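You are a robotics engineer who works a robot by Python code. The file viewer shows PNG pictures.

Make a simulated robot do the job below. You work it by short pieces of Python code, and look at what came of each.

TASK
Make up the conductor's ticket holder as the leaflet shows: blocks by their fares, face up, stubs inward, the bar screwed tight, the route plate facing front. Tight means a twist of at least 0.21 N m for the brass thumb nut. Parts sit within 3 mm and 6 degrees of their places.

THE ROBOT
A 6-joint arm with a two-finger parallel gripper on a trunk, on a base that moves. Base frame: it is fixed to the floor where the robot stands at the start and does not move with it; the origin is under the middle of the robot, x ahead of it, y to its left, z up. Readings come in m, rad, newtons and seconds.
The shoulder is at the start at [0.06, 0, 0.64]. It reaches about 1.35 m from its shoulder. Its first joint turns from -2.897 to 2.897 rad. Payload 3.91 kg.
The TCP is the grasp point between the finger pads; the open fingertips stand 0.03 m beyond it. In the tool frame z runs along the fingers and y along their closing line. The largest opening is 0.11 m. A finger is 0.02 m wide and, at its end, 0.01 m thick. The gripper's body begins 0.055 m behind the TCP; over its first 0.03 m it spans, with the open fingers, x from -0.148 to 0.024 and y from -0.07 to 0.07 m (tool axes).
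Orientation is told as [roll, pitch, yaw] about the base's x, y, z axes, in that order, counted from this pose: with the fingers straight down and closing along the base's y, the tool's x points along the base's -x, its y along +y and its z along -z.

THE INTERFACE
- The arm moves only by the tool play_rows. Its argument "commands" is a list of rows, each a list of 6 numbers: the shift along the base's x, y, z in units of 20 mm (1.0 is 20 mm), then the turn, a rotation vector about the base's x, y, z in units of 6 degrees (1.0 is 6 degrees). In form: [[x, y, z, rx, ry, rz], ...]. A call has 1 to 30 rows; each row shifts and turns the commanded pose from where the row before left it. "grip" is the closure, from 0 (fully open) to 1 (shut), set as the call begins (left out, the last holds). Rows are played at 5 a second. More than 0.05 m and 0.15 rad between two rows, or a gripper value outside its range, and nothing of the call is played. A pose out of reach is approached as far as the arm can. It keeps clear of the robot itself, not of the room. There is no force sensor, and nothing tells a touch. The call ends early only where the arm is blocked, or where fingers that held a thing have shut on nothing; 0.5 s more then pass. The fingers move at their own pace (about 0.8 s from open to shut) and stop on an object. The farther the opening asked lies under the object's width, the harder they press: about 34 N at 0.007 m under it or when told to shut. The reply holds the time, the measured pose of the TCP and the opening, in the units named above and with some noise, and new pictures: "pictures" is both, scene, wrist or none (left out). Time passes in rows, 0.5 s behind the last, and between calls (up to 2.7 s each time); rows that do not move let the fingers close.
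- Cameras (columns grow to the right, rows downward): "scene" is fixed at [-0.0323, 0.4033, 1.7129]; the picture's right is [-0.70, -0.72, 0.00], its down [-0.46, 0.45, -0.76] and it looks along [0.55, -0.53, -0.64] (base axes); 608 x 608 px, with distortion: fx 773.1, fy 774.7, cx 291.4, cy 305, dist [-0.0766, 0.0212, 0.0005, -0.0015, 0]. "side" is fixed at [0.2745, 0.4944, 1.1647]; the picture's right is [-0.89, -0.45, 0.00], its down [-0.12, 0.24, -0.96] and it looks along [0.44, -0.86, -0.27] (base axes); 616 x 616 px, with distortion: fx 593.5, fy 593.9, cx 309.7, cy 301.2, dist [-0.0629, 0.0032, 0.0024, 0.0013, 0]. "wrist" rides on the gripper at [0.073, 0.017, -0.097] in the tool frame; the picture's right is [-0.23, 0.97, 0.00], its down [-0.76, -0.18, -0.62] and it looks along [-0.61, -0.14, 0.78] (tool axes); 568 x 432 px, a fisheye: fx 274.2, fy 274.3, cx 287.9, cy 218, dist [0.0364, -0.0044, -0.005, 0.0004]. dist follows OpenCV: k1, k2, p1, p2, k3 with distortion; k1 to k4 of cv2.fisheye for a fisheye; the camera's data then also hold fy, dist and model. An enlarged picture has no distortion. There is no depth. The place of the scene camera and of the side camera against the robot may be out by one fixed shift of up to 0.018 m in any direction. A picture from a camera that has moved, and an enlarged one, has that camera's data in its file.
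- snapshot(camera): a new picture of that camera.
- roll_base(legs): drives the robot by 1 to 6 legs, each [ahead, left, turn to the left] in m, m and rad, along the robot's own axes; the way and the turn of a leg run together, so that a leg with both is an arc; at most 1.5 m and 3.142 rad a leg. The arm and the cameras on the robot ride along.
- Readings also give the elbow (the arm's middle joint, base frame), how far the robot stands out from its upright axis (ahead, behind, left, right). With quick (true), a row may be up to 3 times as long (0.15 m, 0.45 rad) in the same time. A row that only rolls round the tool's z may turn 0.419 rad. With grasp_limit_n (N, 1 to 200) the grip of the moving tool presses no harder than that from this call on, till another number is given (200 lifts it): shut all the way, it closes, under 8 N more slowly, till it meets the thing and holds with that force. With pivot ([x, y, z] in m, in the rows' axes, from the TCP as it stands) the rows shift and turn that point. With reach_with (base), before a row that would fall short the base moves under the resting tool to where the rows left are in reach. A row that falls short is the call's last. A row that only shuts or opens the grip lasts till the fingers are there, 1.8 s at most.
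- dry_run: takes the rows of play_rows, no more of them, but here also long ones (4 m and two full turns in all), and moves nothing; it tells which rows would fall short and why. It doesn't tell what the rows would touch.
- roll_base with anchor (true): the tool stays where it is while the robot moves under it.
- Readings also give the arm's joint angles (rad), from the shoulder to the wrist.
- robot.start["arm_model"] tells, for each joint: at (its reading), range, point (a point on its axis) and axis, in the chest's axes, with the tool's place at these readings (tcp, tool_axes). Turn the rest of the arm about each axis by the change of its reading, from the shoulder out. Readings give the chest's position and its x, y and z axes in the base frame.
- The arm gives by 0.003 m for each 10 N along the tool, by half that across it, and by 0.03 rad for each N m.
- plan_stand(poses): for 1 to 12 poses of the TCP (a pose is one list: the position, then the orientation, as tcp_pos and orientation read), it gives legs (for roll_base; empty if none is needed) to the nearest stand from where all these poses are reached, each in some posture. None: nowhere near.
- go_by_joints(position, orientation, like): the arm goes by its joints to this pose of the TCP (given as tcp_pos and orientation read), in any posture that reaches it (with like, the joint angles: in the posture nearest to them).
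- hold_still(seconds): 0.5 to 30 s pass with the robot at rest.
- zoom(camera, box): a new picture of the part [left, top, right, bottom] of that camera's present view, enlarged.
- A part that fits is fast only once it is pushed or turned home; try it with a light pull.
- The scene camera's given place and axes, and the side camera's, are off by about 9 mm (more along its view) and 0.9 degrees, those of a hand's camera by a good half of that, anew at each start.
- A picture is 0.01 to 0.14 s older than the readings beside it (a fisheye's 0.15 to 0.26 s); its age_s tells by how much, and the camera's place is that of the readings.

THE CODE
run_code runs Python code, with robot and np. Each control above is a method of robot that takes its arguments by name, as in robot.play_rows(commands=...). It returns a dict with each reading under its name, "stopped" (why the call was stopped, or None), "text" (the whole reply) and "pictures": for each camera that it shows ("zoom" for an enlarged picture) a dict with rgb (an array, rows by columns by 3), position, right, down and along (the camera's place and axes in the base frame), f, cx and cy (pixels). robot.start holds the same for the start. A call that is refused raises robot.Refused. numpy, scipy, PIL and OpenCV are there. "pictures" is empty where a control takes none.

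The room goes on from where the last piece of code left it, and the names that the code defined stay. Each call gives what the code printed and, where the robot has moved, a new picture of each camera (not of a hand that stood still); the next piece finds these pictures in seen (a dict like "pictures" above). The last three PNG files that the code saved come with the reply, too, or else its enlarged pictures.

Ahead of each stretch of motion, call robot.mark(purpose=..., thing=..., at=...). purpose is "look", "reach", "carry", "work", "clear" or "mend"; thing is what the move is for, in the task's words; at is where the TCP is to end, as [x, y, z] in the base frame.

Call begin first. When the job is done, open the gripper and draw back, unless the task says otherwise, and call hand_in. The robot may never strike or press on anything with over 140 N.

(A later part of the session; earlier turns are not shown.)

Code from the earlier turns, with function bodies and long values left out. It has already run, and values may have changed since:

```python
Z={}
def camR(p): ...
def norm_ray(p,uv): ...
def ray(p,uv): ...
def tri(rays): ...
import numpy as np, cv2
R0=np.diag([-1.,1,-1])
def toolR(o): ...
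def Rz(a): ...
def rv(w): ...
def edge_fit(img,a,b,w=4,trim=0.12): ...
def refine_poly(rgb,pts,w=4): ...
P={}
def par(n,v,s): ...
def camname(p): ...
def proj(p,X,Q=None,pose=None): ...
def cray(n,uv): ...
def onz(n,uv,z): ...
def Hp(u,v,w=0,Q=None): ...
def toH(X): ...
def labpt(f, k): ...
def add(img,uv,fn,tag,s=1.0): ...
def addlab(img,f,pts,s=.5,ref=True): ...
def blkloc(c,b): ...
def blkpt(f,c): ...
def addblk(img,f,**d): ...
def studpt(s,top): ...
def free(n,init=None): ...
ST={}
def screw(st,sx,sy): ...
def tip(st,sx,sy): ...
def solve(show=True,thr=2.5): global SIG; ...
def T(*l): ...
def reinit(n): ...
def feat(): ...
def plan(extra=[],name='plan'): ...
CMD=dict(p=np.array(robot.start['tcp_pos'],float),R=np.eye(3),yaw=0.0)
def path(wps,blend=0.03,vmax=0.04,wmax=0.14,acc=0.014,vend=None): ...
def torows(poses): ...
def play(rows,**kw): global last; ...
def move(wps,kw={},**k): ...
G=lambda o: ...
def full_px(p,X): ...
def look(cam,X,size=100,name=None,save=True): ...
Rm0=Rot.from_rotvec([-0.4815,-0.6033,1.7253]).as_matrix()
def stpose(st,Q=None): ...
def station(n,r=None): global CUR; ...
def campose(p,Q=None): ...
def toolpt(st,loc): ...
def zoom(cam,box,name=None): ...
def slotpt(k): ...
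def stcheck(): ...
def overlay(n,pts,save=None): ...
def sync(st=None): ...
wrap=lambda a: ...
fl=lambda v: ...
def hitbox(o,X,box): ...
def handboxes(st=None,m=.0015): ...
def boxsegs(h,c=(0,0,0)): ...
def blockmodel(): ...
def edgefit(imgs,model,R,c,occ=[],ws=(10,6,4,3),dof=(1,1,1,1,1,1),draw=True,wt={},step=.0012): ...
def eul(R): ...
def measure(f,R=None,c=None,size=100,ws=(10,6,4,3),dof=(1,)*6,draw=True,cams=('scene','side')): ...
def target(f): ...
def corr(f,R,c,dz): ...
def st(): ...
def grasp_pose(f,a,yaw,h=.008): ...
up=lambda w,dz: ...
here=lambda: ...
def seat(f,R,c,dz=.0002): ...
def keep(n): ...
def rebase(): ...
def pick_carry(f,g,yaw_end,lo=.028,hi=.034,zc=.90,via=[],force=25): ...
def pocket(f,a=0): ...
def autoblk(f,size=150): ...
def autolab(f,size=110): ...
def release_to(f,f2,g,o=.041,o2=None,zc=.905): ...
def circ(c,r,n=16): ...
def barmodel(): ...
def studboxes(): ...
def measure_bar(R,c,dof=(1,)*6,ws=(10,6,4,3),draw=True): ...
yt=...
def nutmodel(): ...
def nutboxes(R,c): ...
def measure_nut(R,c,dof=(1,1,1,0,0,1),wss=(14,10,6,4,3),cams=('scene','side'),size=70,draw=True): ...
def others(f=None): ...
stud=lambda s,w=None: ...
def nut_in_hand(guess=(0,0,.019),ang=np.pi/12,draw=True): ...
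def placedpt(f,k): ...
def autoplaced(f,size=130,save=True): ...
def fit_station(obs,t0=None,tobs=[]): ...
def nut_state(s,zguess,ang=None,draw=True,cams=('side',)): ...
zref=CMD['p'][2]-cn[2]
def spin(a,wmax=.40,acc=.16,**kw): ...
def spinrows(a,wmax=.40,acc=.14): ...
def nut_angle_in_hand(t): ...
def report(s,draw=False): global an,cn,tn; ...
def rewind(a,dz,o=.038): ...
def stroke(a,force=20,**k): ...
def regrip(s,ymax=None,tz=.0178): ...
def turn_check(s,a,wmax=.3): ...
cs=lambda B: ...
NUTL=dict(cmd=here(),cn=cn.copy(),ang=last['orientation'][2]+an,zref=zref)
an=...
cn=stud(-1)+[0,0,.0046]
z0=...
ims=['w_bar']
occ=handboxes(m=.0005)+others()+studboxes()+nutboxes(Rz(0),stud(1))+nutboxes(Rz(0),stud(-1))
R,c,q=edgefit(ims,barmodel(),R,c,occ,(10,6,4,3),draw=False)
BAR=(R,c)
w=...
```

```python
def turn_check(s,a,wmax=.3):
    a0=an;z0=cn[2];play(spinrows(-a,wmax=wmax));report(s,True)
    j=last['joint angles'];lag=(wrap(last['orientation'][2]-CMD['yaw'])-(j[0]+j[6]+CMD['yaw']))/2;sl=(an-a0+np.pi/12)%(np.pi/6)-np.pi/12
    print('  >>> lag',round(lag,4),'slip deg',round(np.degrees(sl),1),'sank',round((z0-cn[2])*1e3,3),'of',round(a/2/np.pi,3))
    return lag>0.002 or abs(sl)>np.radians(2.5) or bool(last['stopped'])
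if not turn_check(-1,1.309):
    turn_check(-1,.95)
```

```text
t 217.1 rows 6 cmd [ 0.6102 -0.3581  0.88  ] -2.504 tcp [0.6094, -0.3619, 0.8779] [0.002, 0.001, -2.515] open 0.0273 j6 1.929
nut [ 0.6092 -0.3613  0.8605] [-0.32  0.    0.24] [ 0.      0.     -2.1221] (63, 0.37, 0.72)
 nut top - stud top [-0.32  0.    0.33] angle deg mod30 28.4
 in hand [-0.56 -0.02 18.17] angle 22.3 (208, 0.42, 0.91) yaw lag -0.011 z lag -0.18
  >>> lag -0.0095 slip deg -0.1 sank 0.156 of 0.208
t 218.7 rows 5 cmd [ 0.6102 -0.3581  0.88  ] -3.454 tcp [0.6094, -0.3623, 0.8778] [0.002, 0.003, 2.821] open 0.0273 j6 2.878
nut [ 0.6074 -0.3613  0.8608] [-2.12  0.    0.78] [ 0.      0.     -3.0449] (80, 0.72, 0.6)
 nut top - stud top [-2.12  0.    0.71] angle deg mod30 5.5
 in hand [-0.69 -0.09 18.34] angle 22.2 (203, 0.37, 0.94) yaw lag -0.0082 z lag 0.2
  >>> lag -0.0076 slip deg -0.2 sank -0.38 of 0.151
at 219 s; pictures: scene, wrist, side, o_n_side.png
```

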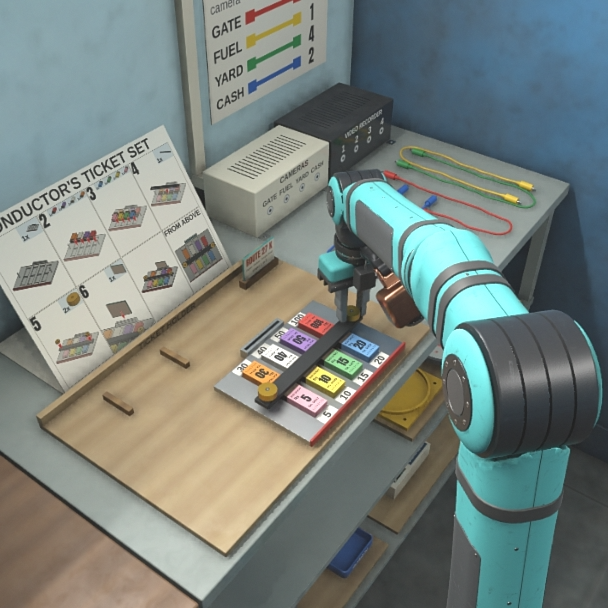

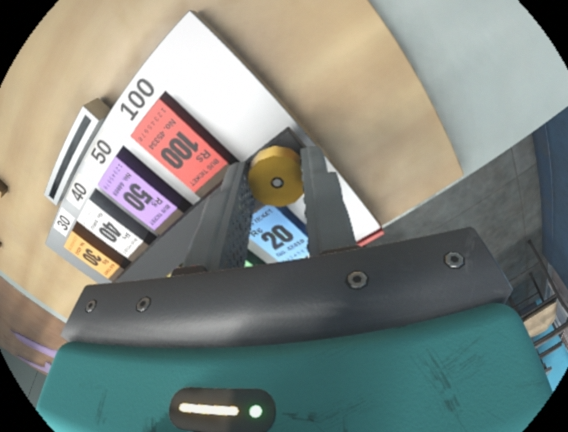

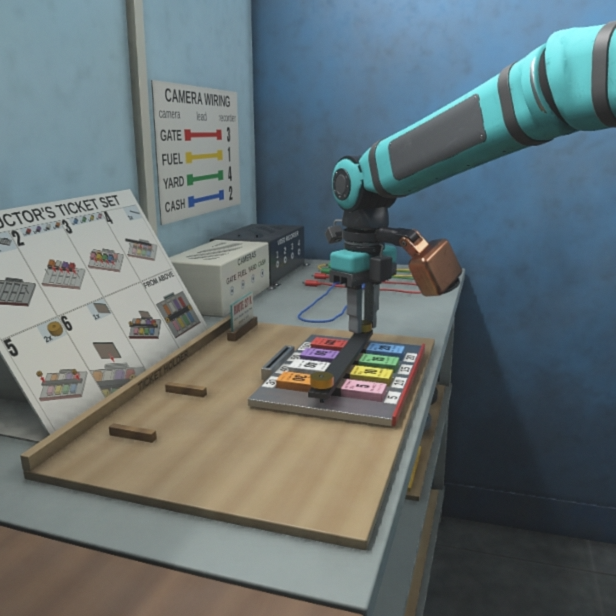

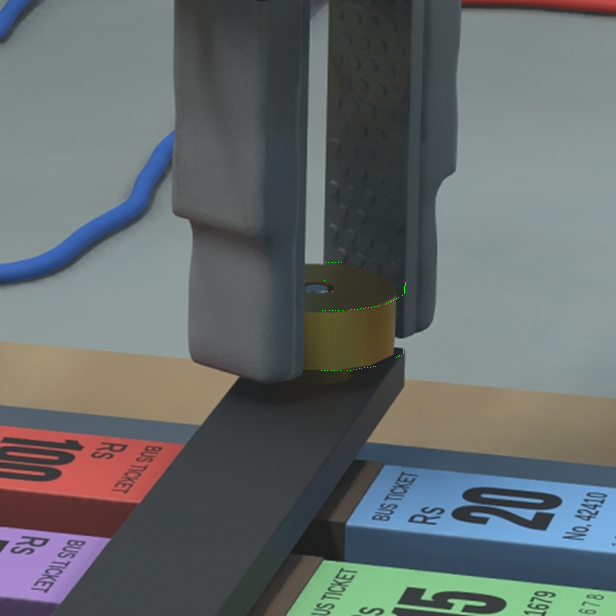

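```python
def nut_state(s,zguess,ang=None,draw=True,cams=('side',)):
    c=stud(s)+[-.0001 if s>0 else -.00022,0,zguess]
    R,c=measure_nut(Rz(ang),c,dof=(0,0,1,0,0,0),cams=cams,draw=draw,wss=(6,4,3))
    print(' nut top - stud top',((c-stud(s))*1e3).round(2));return R,c
def holder_moved(fs=(5,30)):
    out=[]
    for f in fs:
        X=np.array([labpt(f,k)(P) for k in range(4)]);look('scene',X.mean(0),100,'hm',save=False);q0=proj(Z['hm'],X)
        q=refine_poly(Z['hm']['rgb'],q0,6);ks=[2,3] if f<25 else [0]
        out.append(np.mean([onz('hm',q[k],P['H'][2])-X[k] for k in ks],0)[:2]*1e3)
    print('  holder moved mm',np.round(out,2).tolist());return np.abs(out).max()
cn=stud(-1)+[0,0,.00013];holder_moved()
regrip(-1)
play([[0]*6],grip=1.0,grasp_limit_n=20);report(-1)
for a in(1.309,1.309,.785,.785,.785):
    if turn_check(-1,a)|(holder_moved()>.8):break
```

```text
holder moved mm [[0.06, -0.14], [0.09, -0.37]]
t 223.0 rows 17 cmd [ 0.6102 -0.3581  0.8791] 1.9069 tcp [0.6092, -0.3619, 0.8785] [-0.001, 0.002, 1.896] open 0.0383 j6 -2.478
nut [ 0.6093 -0.3613  0.8603] [0.   0.   0.39] [0.     0.     2.1647] (241, 0.22, 0.73)
 nut top - stud top [-0.22  0.    0.12]
 in hand [-0.24  0.29 17.42] angle 15.4 (303, 0.27, 0.87) yaw lag -0.0109 z lag 0.49
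t 223.7 rows 1 cmd [ 0.6102 -0.3581  0.8791] 1.9069 tcp [0.609, -0.3618, 0.8787] [0.002, 0.001, 1.897] open 0.0283 j6 -2.48
nut [ 0.6093 -0.3613  0.8603] [0.  0.  0.4] [0.     0.     2.1608] (176, 0.18, 0.69)
 nut top - stud top [-0.22  0.    0.12]
 in hand [ 0.12  0.02 17.44] angle 15.1 (226, 0.45, 0.89) yaw lag -0.0099 z lag 0.49
t 225.5 rows 6 cmd [ 0.6102 -0.3581  0.8791] 0.5979 tcp [0.6091, -0.362, 0.8785] [0.004, 0.001, 0.59] open 0.0282 j6 -1.173
nut [ 0.6093 -0.3613  0.8601] [0.   0.   0.22] [0.     0.     0.8586] (69, 0.39, 0.67)
 nut top - stud top [-0.22  0.   -0.06]
 in hand [-0.03 -0.05 17.73] angle 15.4 (222, 0.5, 0.96) yaw lag -0.0079 z lag 0.31
  >>> lag -0.0079 slip deg 0.3 sank 0.181 of 0.208
  holder moved mm [[0.07, -0.15], [0.11, -0.39]]
t 227.7 rows 6 cmd [ 0.6102 -0.3581  0.8791] -0.7111 tcp [0.6091, -0.3621, 0.8783] [0.003, 0.003, -0.714] open 0.0282 j6 0.127
nut [ 0.6093 -0.3613  0.8599] [0.   0.   0.21] [ 0.      0.     -0.4383] (141, 0.39, 0.72)
 nut top - stud top [-0.22  0.   -0.25]
 in hand [ 0.05 -0.07 17.69] angle 15.8 (218, 0.3, 0.93) yaw lag -0.0029 z lag 0.12
  >>> lag -0.0019 slip deg 0.4 sank 0.19 of 0.208
  holder moved mm [[0.07, -0.15], [0.11, -0.39]]
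t 229.3 rows 4 cmd [ 0.6102 -0.3581  0.8791] -1.4961 tcp [0.6089, -0.3614, 0.8783] [0.002, -0.002, -1.497] open 0.0276 j6 0.916
nut [ 0.6093 -0.3613  0.8599] [0.   0.   0.38] [ 0.      0.     -1.0887] (144, 0.42, 0.69)
 nut top - stud top [-0.22  0.   -0.27]
 in hand [-0.21 -0.06 18.66] angle 23.4 (211, 0.26, 0.94) yaw lag -0.0009 z lag 0.1
  >>> lag -0.0019 slip deg 7.6 sank 0.016 of 0.125
  holder moved mm [[0.13, -0.09], [0.23, -0.48]]
at 229 s; pictures: scene, wrist, side, o_n_side.png
```

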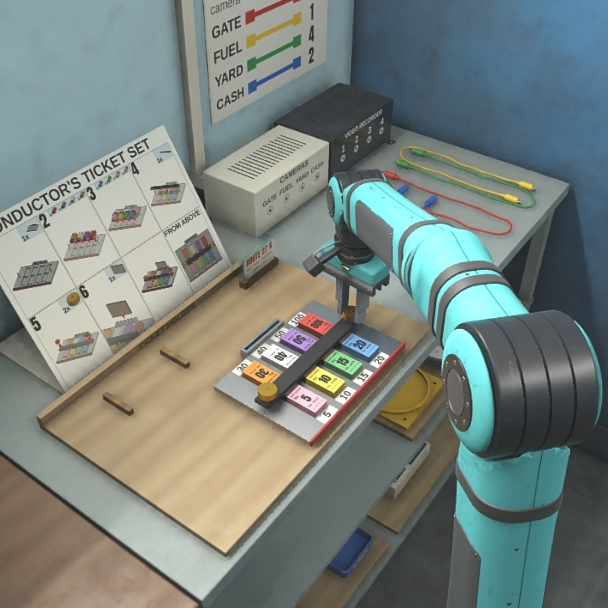

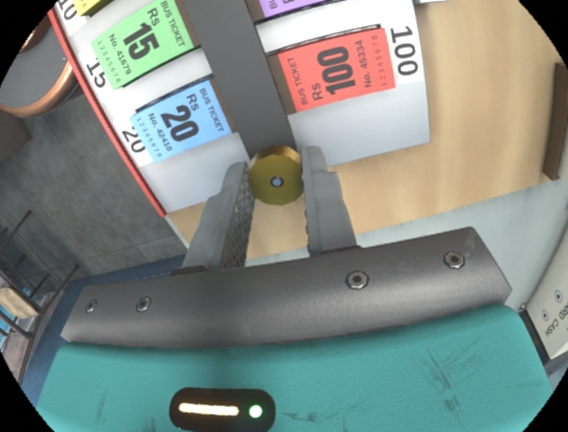

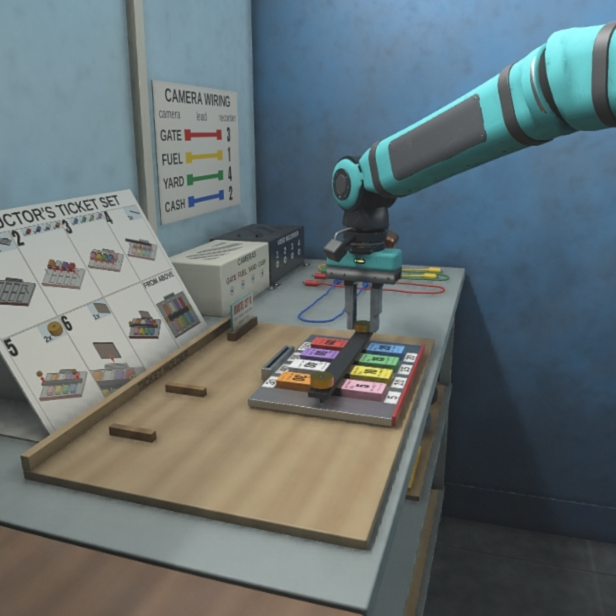

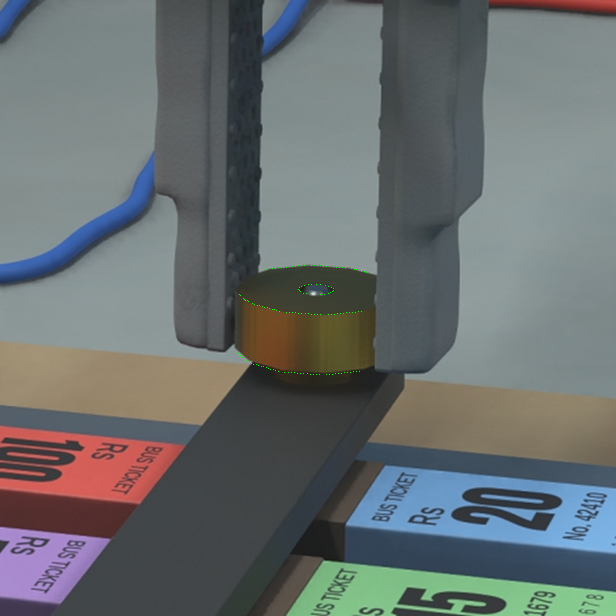

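```python
def nut_abs(s,ang,cams=('scene',)):
    c=stud(s)+[0,0,cn[2]-stud(s)[2]]
    R,c=measure_nut(Rz(ang),c,dof=(1,1,0,0,0,1),cams=cams,draw=False,wss=(6,4,3));print('  abs angle',round(np.degrees(eul(R)[2])%30,2))
nut_abs(-1,last['orientation'][2]+an)
play([[0]*6],grip=1.0,grasp_limit_n=200);report(-1)
turn_check(-1,.21,wmax=.055);holder_moved();nut_abs(-1,last['orientation'][2]+an)
```

```text
nut [ 0.6094 -0.3615  0.8599] [-0.18 -0.21  0.  ] [ 0.      0.     -1.1015] (123, 0.47, 0.75)
  abs angle 26.89
t 229.6 rows 1 cmd [ 0.6102 -0.3581  0.8791] -1.4961 tcp [0.6089, -0.3614, 0.8783] [0.002, -0.002, -1.498] open 0.0272 j6 0.918
nut [ 0.6093 -0.3613  0.8599] [0.  0.  0.4] [ 0.      0.     -1.0872] (142, 0.43, 0.7)
 nut top - stud top [-0.22  0.   -0.27]
 in hand [-0.21 -0.05 18.65] angle 23.5 (209, 0.25, 0.93) yaw lag -0.0019 z lag 0.1
t 231.0 rows 4 cmd [ 0.6102 -0.3581  0.8791] -1.7061 tcp [0.6089, -0.3614, 0.8783] [0.001, -0.001, -1.705] open 0.027 j6 1.122
nut [ 0.6093 -0.3613  0.8599] [0.   0.   0.39] [ 0.      0.     -1.2929] (132, 0.42, 0.67)
 nut top - stud top [-0.22  0.   -0.27]
 in hand [-0.21 -0.05 18.65] angle 23.6 (207, 0.25, 0.92) yaw lag 0.0011 z lag 0.1
  >>> lag 0.0011 slip deg 0.1 sank 0.005 of 0.033
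  holder moved mm [[0.14, -0.09], [0.25, -0.48]]
nut [ 0.6094 -0.3616  0.8599] [-0.12 -0.26  0.  ] [ 0.      0.     -1.2914] (89, 0.51, 0.86)
  abs angle 16.01
at 231 s; pictures: scene, wrist, side, o_n_side.png
```

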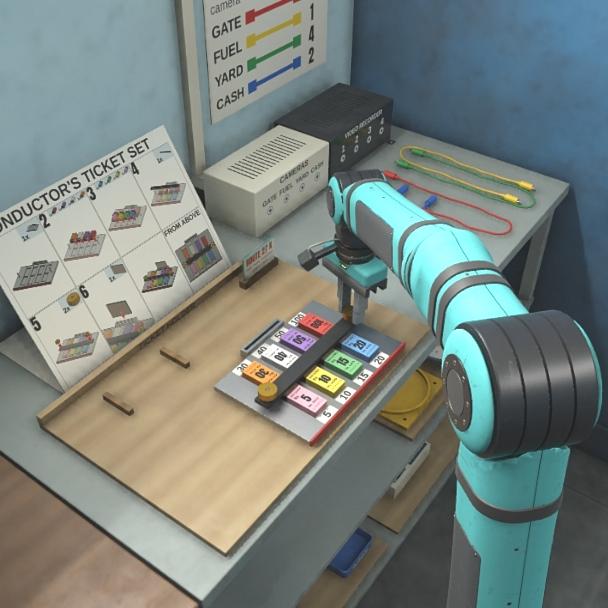

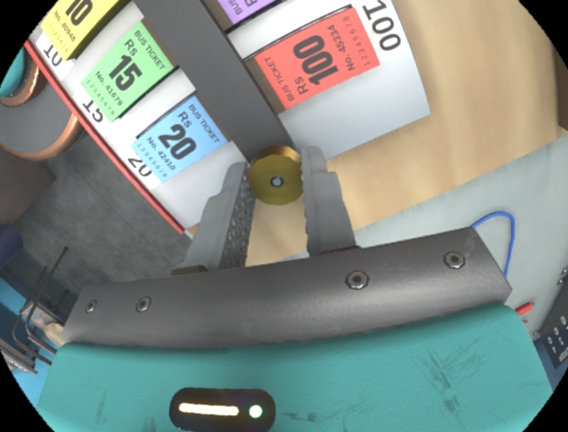

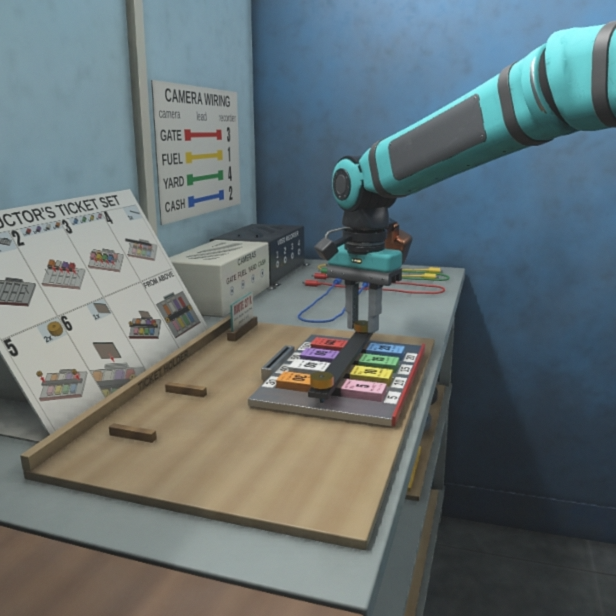

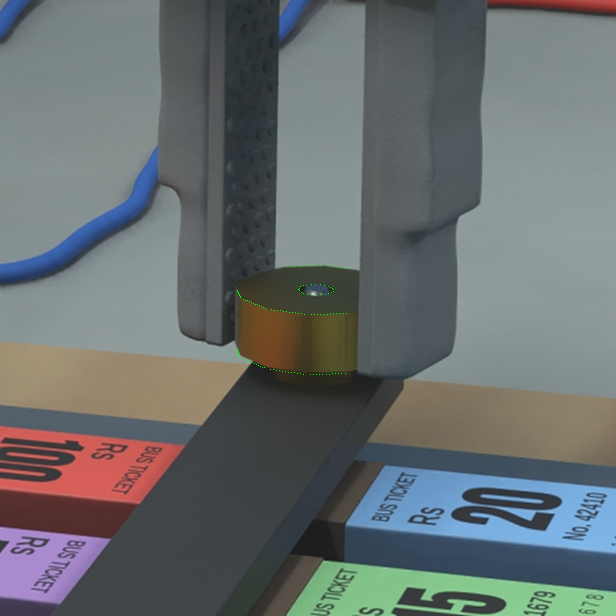

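```python
def lagnow():
    j=last['joint angles'];w=last['pictures']['wrist'];Rc=camR(w)@Rm0.T@R0
    return np.array([wrap(last['orientation'][2]-CMD['yaw']),-(j[0]+j[6]+CMD['yaw']),wrap(eul(Rc)[2]-CMD['yaw'])-.0015])
def tighten(s,a=.21):
    a0=an;play(spinrows(-a,wmax=.07));report(s,True);sl=np.degrees((an-a0+np.pi/12)%(np.pi/6)-np.pi/12);hm=holder_moved()
    print('  >>> lag',lagnow(),'slip',round(sl,1));return lagnow().mean(),sl,hm
for i in range(2):
    lg,sl,hm=tighten(-1)
    if lg>.006 or abs(sl)>2.5 or hm>.9:break
```

```text
t 232.2 rows 3 cmd [ 0.6102 -0.3581  0.8791] -1.9161 tcp [0.6089, -0.3615, 0.8783] [0.001, -0.002, -1.911] open 0.0271 j6 1.33
nut [ 0.6093 -0.3613  0.8598] [0.   0.   0.39] [ 0.      0.     -1.4986] (108, 0.38, 0.64)
 nut top - stud top [-0.22  0.   -0.29]
 in hand [-0.19 -0.06 18.63] angle 23.6 (209, 0.26, 0.94) yaw lag 0.0051 z lag 0.08
  holder moved mm [[0.15, -0.09], [0.25, -0.48]]
  >>> lag [0.0051 0.0031 0.0031] slip 0.0
t 233.3 rows 3 cmd [ 0.6102 -0.3581  0.8791] -2.1261 tcp [0.609, -0.3615, 0.8783] [0.0, 0.0, -2.116] open 0.0271 j6 1.534
nut [ 0.6093 -0.3613  0.8599] [0.   0.   0.42] [ 0.     0.    -1.702] (86, 0.38, 0.64)
 nut top - stud top [-0.22  0.   -0.27]
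 in hand [-0.17 -0.05 18.6 ] angle 23.7 (207, 0.27, 0.93) yaw lag 0.0101 z lag 0.1
  holder moved mm [[0.15, -0.09], [0.27, -0.49]]
  >>> lag [0.0101 0.0091 0.0094] slip 0.1
at 233 s; pictures: scene, wrist, side, o_n_side.png
```

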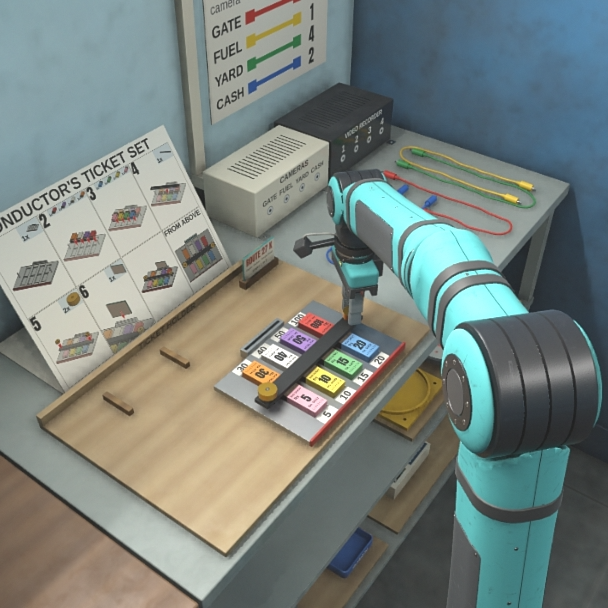

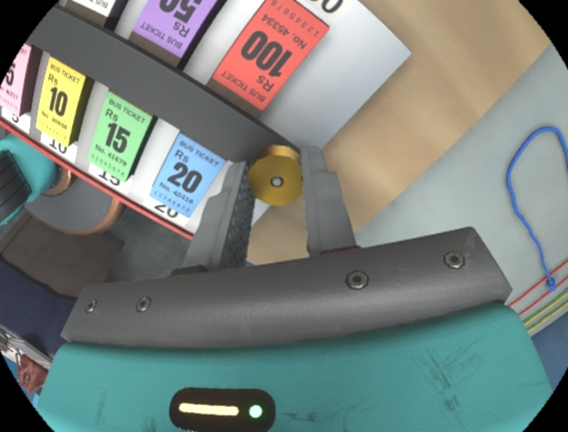

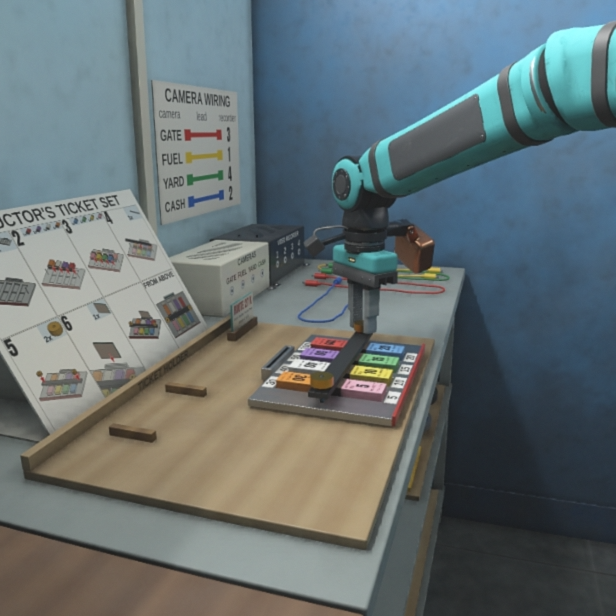

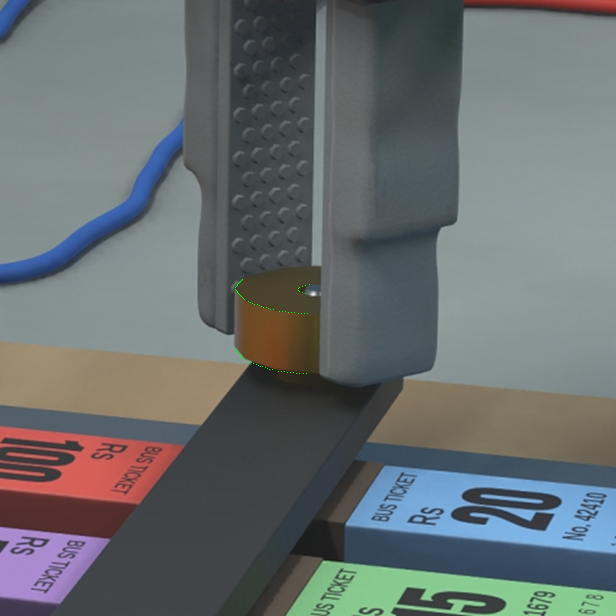

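```python
angR=last['orientation'][2]+an;print('R angle held',np.degrees(angR)%30)
robot.mark(purpose='clear',thing='second brass thumb nut',at=fl(up(here(),.025)))
play([[0]*6],grip=G(.039));report(-1);print('lag free',lagnow(),'R angle free',np.degrees(last['orientation'][2]+an)%30)
Rn,cn=measure_nut(Rz(NUTL['ang']),NUTL['cn'],draw=False);print((cn-stud(1))*1e3)
g=NUTL['cmd'].copy();g[2]=cn[2]+zref-.0005;g[3]=eul(Rn)[2]-np.pi/12+np.pi/6
robot.mark(purpose='reach',thing='brass thumb nut',at=fl(g))
move([up(here(),.03),up(g,.03),up(g,.015)],blend=[.012,.01],vend=.007);st()
t_,a_,q=nut_angle_in_hand(np.array([0,0,.033]));print(t_*1e3,np.degrees(a_),q)
RnR,cnR=measure_nut(Rz(angR),stud(-1)-[0,0,.0003],cams=('side',),dof=(1,0,1,0,0,1));print(np.degrees(eul(RnR)[2])%30)
```

```text
R angle held 22.481159954936672
t 233.8 rows 1 cmd [ 0.6102 -0.3581  0.8791] -2.1261 tcp [0.6097, -0.3621, 0.8802] [0.0, -0.001, -2.132] open 0.0389 j6 1.55
nut [ 0.6093 -0.3613  0.8598] [0.   0.   0.32] [ 0.      0.     -1.7116] (131, 0.43, 0.69)
 nut top - stud top [-0.22  0.   -0.34]
 in hand [-0.09 -0.27 19.23] angle 24.1 (290, 0.22, 0.94) yaw lag -0.0059 z lag 0.03
lag free [-0.0059 -0.0069 -0.0074] R angle free 21.929791850475567
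nut [ 0.5752 -0.134   0.8601] [ 0.4  -0.53  0.09] [ 0.      0.     -0.2179] (478, 0.44, 0.75)
[ 0.3737 -0.5347  0.0015]
t 239.2 rows 21 cmd [ 0.5743 -0.1307  0.894 ] 0.0439 tcp [0.5733, -0.1344, 0.8944] [-0.002, 0.001, 0.035] open 0.0389 j6 -0.29
[-0.7192 -0.7854 33.7296] 15.525041375199887 (304, 0.24, 0.99)
nut [ 0.6092 -0.3613  0.8598] [-0.31  0.   -0.04] [ 0.     0.    -1.706] (237, 0.28, 0.73)
22.253709761366892
at 239 s; pictures: scene, wrist, side, o_n_side.png
```

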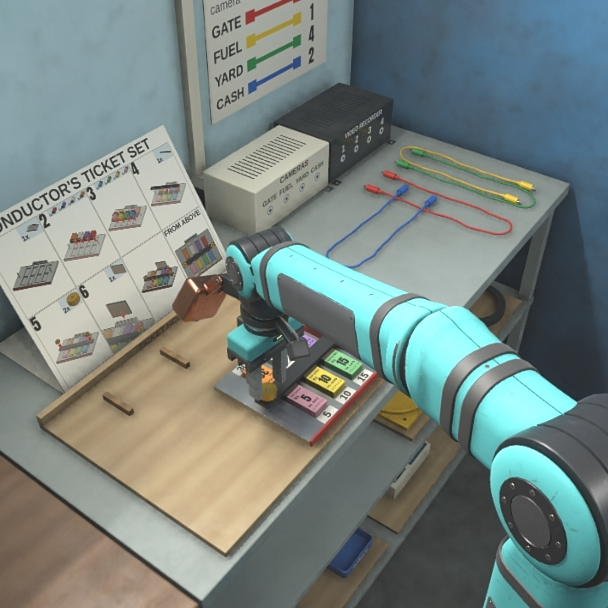

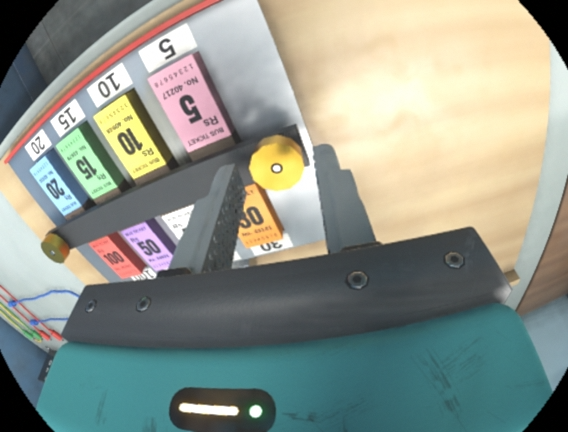

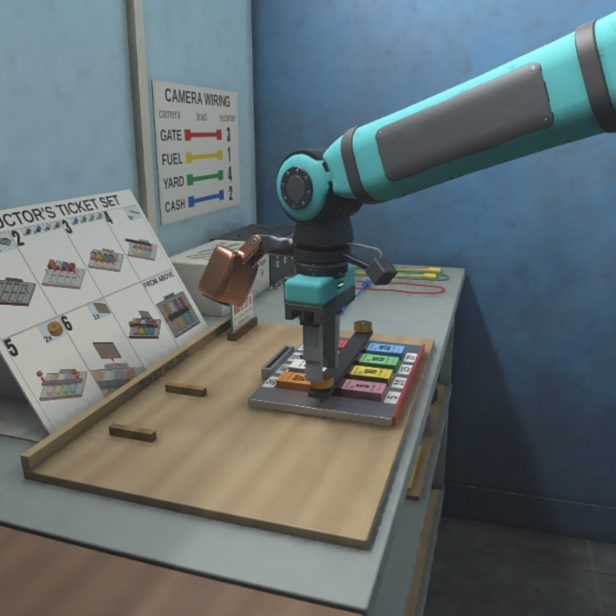

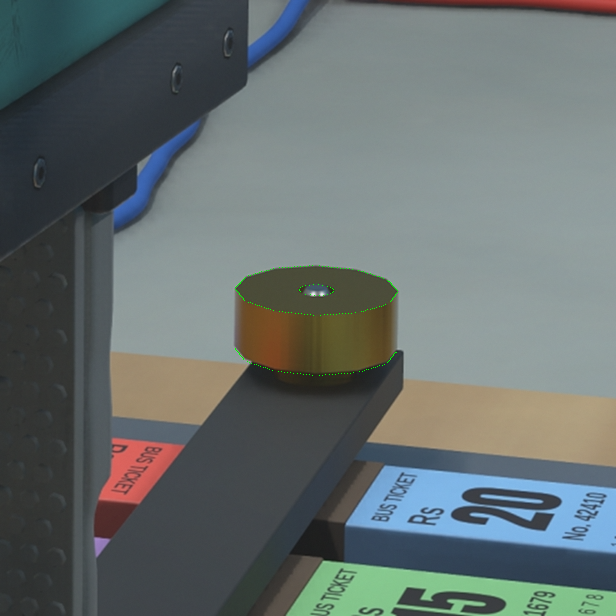

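```python
Rt,pt=stpose(CUR);d=Rt@(t_-[0,0,.018]);d[:2]*=.7
move([np.r_[CMD['p']+d,CMD['yaw']]],acc=.006)
play([[0]*6],grip=1.0,grasp_limit_n=200);tn=np.array([0,0,.018]);cn=stud(1)+[0,0,.0003];report(1);print('lag at grip',lagnow())
robot.mark(purpose='work',thing='brass thumb nut',at=fl(here()))
lg=-.007
for i in range(6):
    lg,sl,hm=tighten(1,.40 if lg<-.002 else .21)
    if lg>.005 or abs(sl)>10 or hm>1.2:break
```

```text
t 240.3 rows 4 cmd [ 0.5749 -0.1312  0.8782] 0.0439 tcp [0.575, -0.1335, 0.8781] [-0.003, 0.001, 0.035] open 0.0389 j6 -0.29
t 240.9 rows 1 cmd [ 0.5749 -0.1312  0.8782] 0.0439 tcp [0.5749, -0.1332, 0.878] [-0.002, 0.001, 0.036] open 0.0278 j6 -0.291
nut [ 0.5747 -0.1335  0.8606] [0.   0.   0.52] [0.     0.     0.3066] (64, 0.53, 0.76)
 nut top - stud top [-0.1   0.    0.42]
 in hand [-0.44 -0.07 17.39] angle 15.5 (221, 0.23, 0.98) yaw lag -0.0079 z lag 1.65
lag at grip [-0.0079 -0.0099 -0.0093]
t 242.7 rows 6 cmd [ 0.5749 -0.1312  0.8782] -0.3561 tcp [0.5752, -0.1333, 0.8779] [0.003, 0.0, -0.361] open 0.0289 j6 0.105
nut [ 0.5747 -0.1335  0.8605] [0.   0.   0.36] [ 0.      0.     -0.2324] (113, 0.51, 0.61)
 nut top - stud top [-0.1   0.    0.38]
 in hand [-0.06 -0.1  17.15] angle 7.4 (232, 0.25, 0.94) yaw lag -0.0049 z lag 1.61
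  holder moved mm [[0.2, -0.26], [2.7, -0.3]]
  >>> lag [-0.0049 -0.0059 -0.0044] slip -8.1
at 243 s; pictures: scene, wrist, side, o_n_side.png
```

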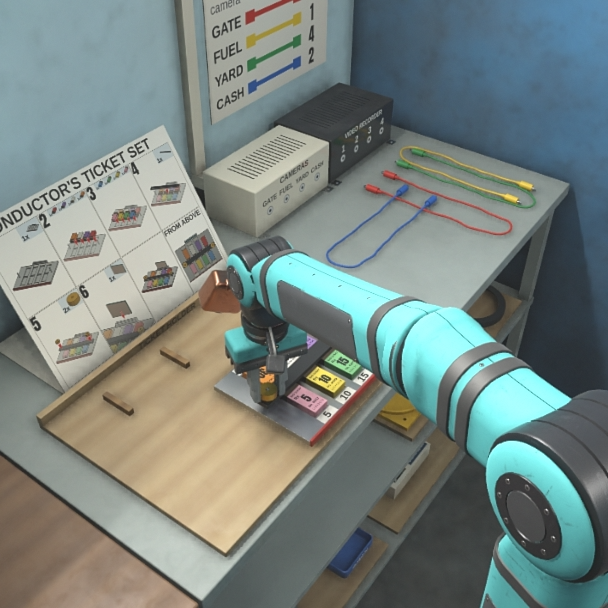

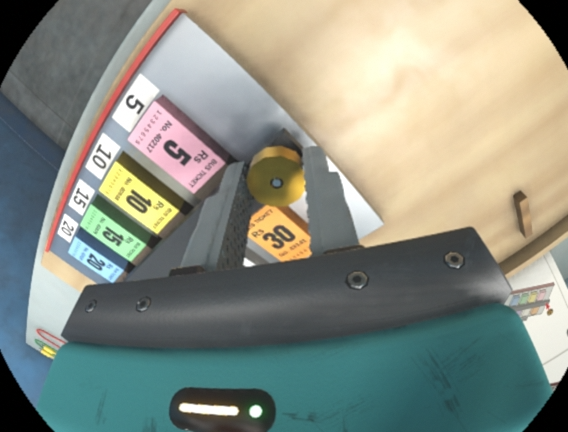

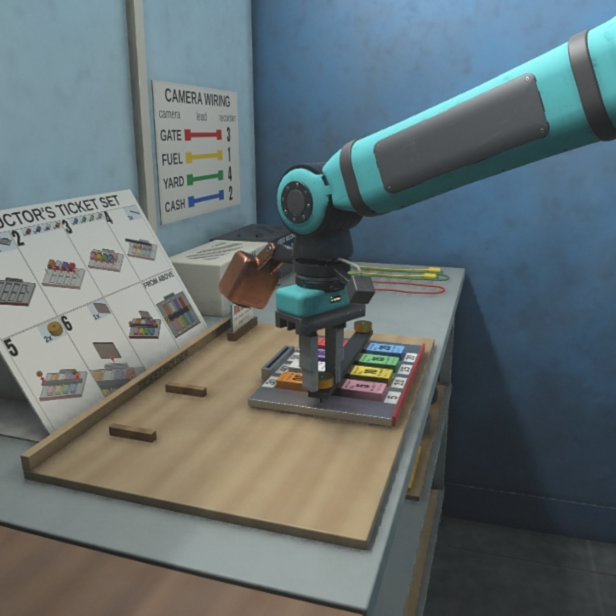

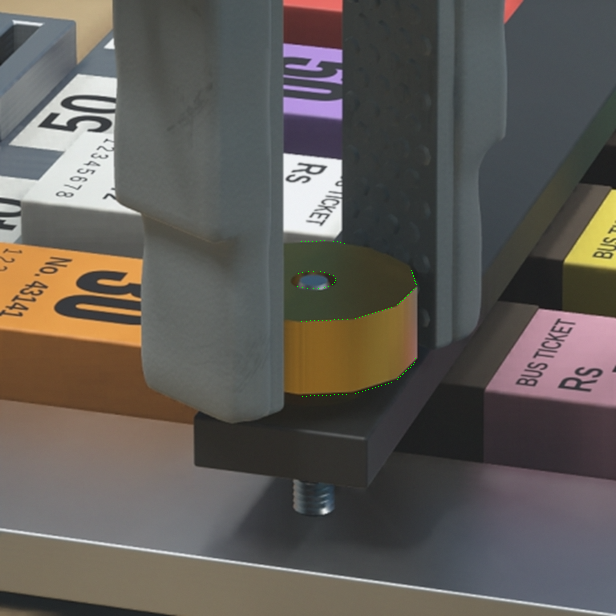

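```python
_hm=holder_moved
holder_moved=lambda:_hm((5,))
for i in range(6):
    lg,sl,hm=tighten(1,.27 if lg<-.002 else .21)
    if lg>.005 or abs(sl)>10 or hm>1.2:break
```

```text
t 244.0 rows 4 cmd [ 0.5749 -0.1312  0.8782] -0.6261 tcp [0.5754, -0.1334, 0.8778] [0.001, 0.003, -0.618] open 0.0272 j6 0.361
nut [ 0.5747 -0.1335  0.8605] [0.   0.   0.38] [ 0.      0.     -0.2276] (130, 0.42, 0.65)
 nut top - stud top [-0.1   0.    0.36]
 in hand [ 0.02 -0.11 17.01] angle 22.4 (206, 0.3, 0.97) yaw lag 0.0081 z lag 1.58
  holder moved mm [[0.2, -0.25]]
  >>> lag [0.0081 0.0081 0.006 ] slip -15.0
at 244 s; pictures: scene, wrist, side, o_n_side.png
```

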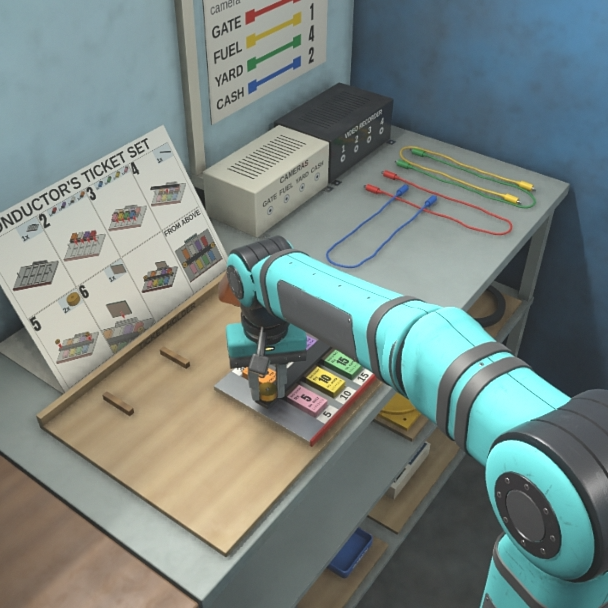

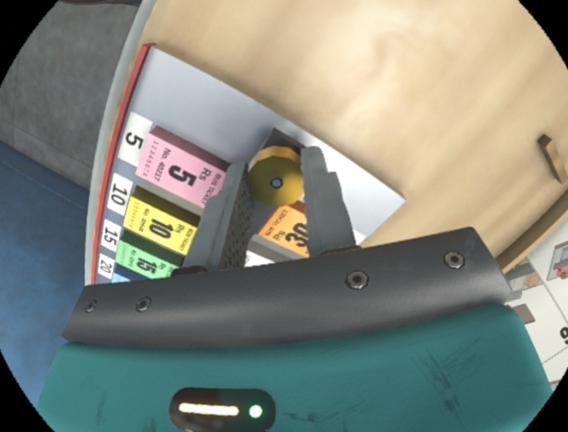

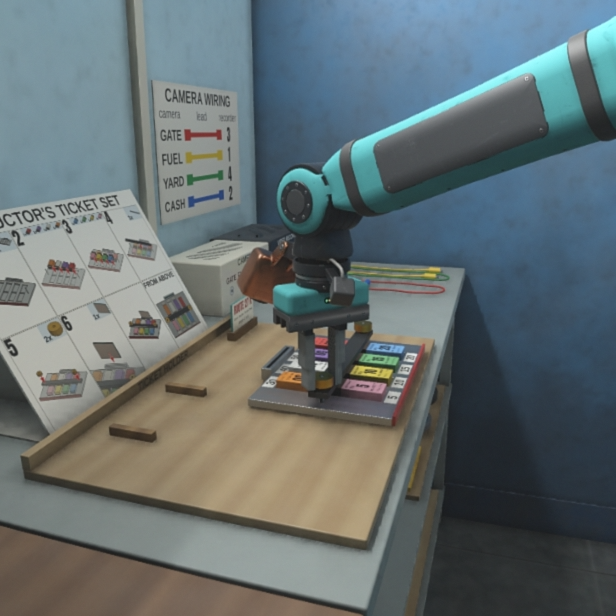

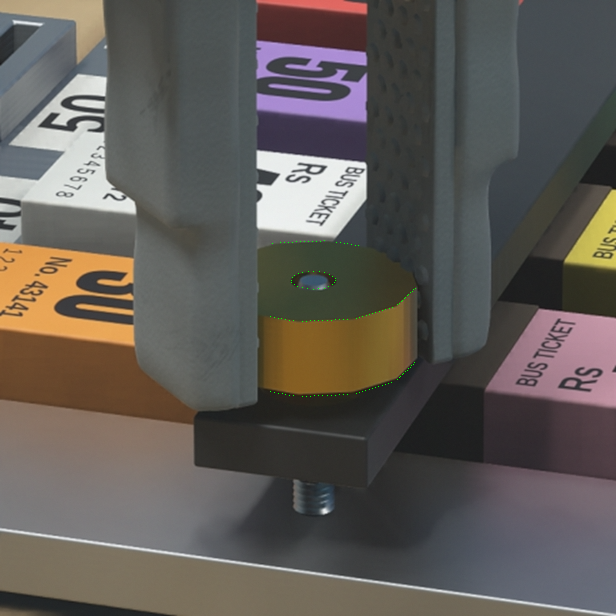

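```python
lg,sl,hm=tighten(1,.14);print('nut angle',last['orientation'][2]+an)
```

```text
t 244.9 rows 2 cmd [ 0.5749 -0.1312  0.8782] -0.7661 tcp [0.5751, -0.1332, 0.8778] [0.002, 0.004, -0.755] open 0.028 j6 0.496
nut [ 0.5747 -0.1335  0.8605] [0.   0.   0.38] [ 0.      0.     -0.2341] (144, 0.42, 0.67)
 nut top - stud top [-0.1   0.    0.34]
 in hand [-0.29 -0.01 16.94] angle 29.8 (216, 0.33, 0.96) yaw lag 0.0111 z lag 1.57
  holder moved mm [[0.2, -0.26]]
  >>> lag [0.0111 0.0131 0.0129] slip 7.5
nut angle -0.23406225725079888
at 245 s; pictures: scene, wrist, side, o_n_side.png
```

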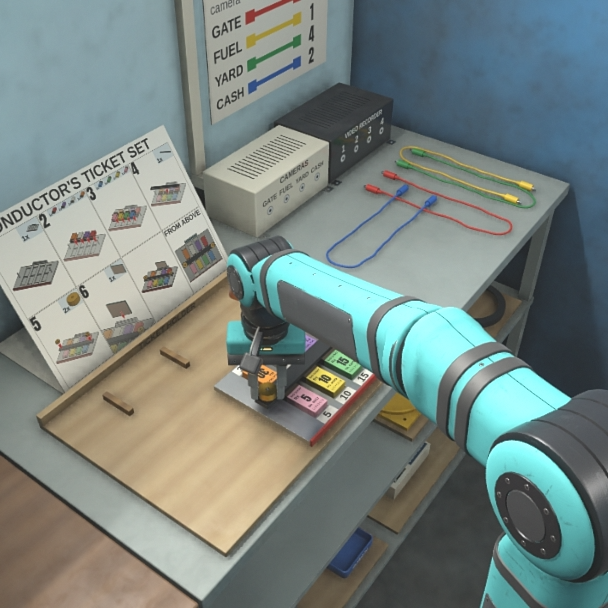

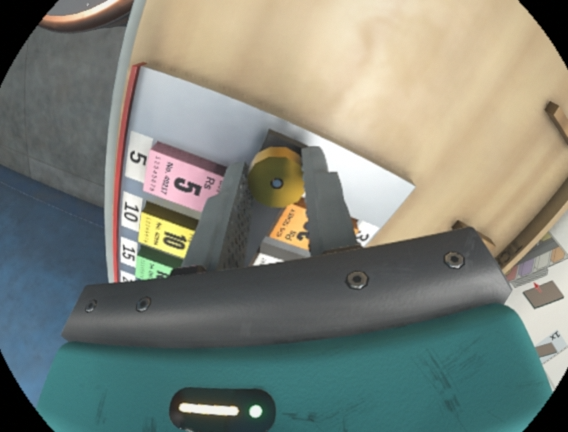

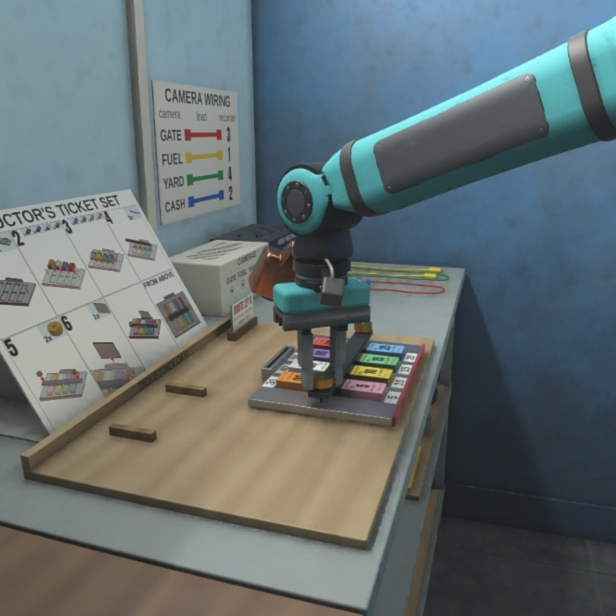

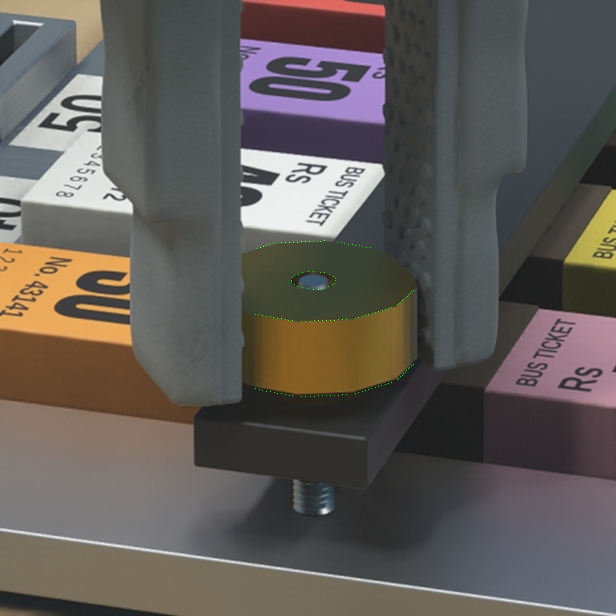

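```python
F=feat();print(F['plate'])
pl=F['plate'];ptop=pl.mean(0);d=(pl[0]+pl[1]-pl[2]-pl[3])/2;pyaw=np.arctan2(d[1],d[0])-np.pi/2;print(ptop,np.linalg.norm(d),pyaw)
print('thick',np.linalg.norm(onz('w_plate',(329,365),ptop[2])-onz('w_plate',(361,361),ptop[2])),onz('w_plate',(329,365),ptop[2]),onz('w_plate',(361,361),ptop[2]))
print('rack',T(('p_sc1',(147,369)),('b_sd2',(133,314)),('w_plate',(239,165))),T(('p_sc1',(185,386)),('b_sd2',(183,317)),('w_plate',(133,183))))
print('plate at rack',T(('p_sc1',(182,374)),('b_sd2',(168,309)),('w_plate',(167,202))))
print('slot inner',[toH(onz('w_a',u,Hp(0,0,P['slot'][3])[2])) for u in[(123,254),(154,262),(166,523),(141,519)]],P['slot'])
PLH=np.array([.002,.045,.029])
def platemodel():return boxsegs(PLH,(0,0,-PLH[2])),[(np.array([0,0,-PLH[2]]),PLH-.0001)]
RACK=(Rz(pyaw),np.r_[ptop[:2],P['ztray'][0]+.008],np.array([.0085,.051,.009]))
def measure_plate(R,c,dof=(1,)*6,ws=(10,6,4,3),draw=True,cams=('scene','side')):
    ims=[]
    for cam in cams:look(cam,c-[0,0,.03],90 if cam!='wrist' else 200,'p_'+cam,save=False);ims.append('p_'+cam)
    R2,c2,q=edgefit(ims,platemodel(),R,c,handboxes()+others()+[RACK],ws,dof,draw,step=.0008)
    print('plate',c2,((c2-c)*1e3).round(2),eul(R2),q);return R2,c2
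PL=measure_plate(Rz(pyaw),ptop)
```

```text
[[ 0.8338 -0.3131  0.8742]
 [ 0.8305 -0.3137  0.8741]
 [ 0.8437 -0.4014  0.8747]
 [ 0.8471 -0.4012  0.8747]]
[ 0.8388 -0.3574  0.8744] 0.08888428857297567 0.14936798447442778
thick 0.0036550427246330006 [ 0.8294 -0.3127  0.8744] [ 0.833  -0.3123  0.8744]
rack (array([ 0.8384, -0.3068,  0.8262]), array([0.15, 0.18, 0.32])) (array([ 0.8222, -0.3083,  0.8274]), array([0.38, 0.29, 0.1 ]))
plate at rack (array([ 0.8286, -0.3118,  0.8273]), array([0.62, 0.75, 0.14]))
slot inner [array([ 0.1061, -0.0458,  0.0074]), array([ 0.0998, -0.046 ,  0.0074]), array([0.0997, 0.0452, 0.0074]), array([0.1062, 0.0458, 0.0074])] [0.1026 0.0074 0.0499 0.0074]
plate [ 0.841  -0.3601  0.8736] [ 2.24 -2.78 -0.84] [0.0006 0.0027 0.1625] (446, 0.25, 0.93)
at 245 s; pictures: o_p_scene.png, o_p_side.png
```

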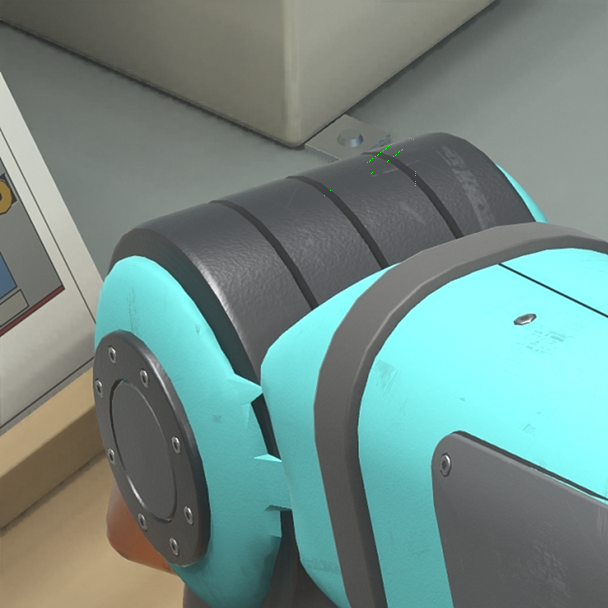

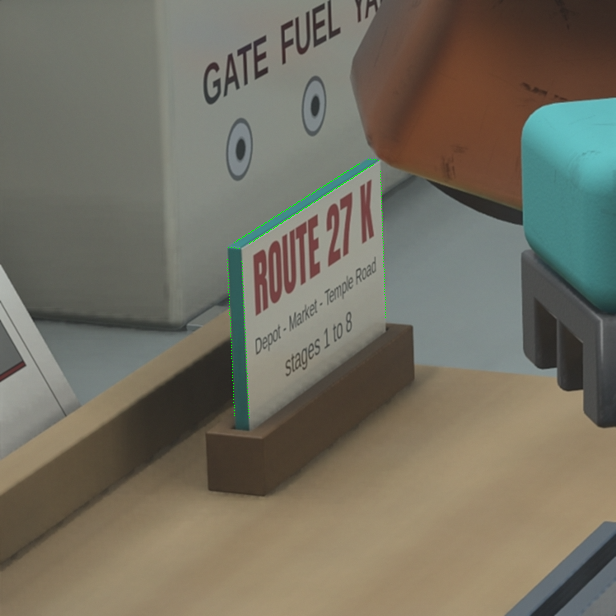

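```python
R,c,q=edgefit(['p_sc1','b_sd2','w_plate'],platemodel(),Rz(pyaw),ptop,[RACK]+handboxes('s16')[4:5]*0,(10,6,4,3),draw=False,step=.0008);PL=(R,c);print(c,eul(R),q)
angL=last['orientation'][2]+an
robot.mark(purpose='clear',thing='brass thumb nut',at=fl(up(here(),.025)))
play([[0]*6],grip=G(.038));print('lag free',lagnow())
OFF=np.array([0,.0035,.0005])
g=np.r_[c+OFF+[0,0,.03-.021],eul(R)[2]-np.pi/2+.004]
robot.mark(purpose='reach',thing='route plate',at=fl(g))
h=here();h[2]=.925
move([h,up(g,.047),up(g,.03)],blend=[.022,.015],vend=.007);st()
RnL,cnL=measure_nut(Rz(angL),stud(1)+[.0003,-.0005,0],draw=False);print(eul(RnL)[2],angL)
PL=measure_plate(*PL,cams=('scene','side','wrist'));print((stpose(CUR)[1]-PL[1])@PL[0])
```

```text
[ 0.8387 -0.3569  0.8747] [0.0025 0.0004 0.1658] (979, 0.29, 0.92)
t 245.4 rows 1 cmd [ 0.5749 -0.1312  0.8782] -0.7661 tcp [0.5746, -0.1336, 0.8776] [0.0, 0.006, -0.772] open 0.0379 j6 0.511
lag free [-0.0059 -0.0029 -0.006 ]
t 249.4 rows 15 cmd [ 0.8387 -0.3534  0.9142] -1.401 tcp [0.8376, -0.358, 0.9144] [0.002, 0.0, -1.406] open 0.0379 j6 0.974
nut [ 0.5751 -0.1342  0.8601] [ 0.04 -0.18  0.02] [ 0.      0.     -0.2278] (479, 0.41, 0.77)
-0.22778893098879324 -0.23406225725079888
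plate [ 0.8382 -0.3569  0.8751] [-0.49  0.01  0.4 ] [ 0.0007 -0.0101  0.1606] (1083, 0.43, 0.83)
[-0.0004 -0.001   0.0393]
at 249 s; pictures: scene, wrist, side, o_p_scene.png, o_p_side.png, o_p_wrist.png
```

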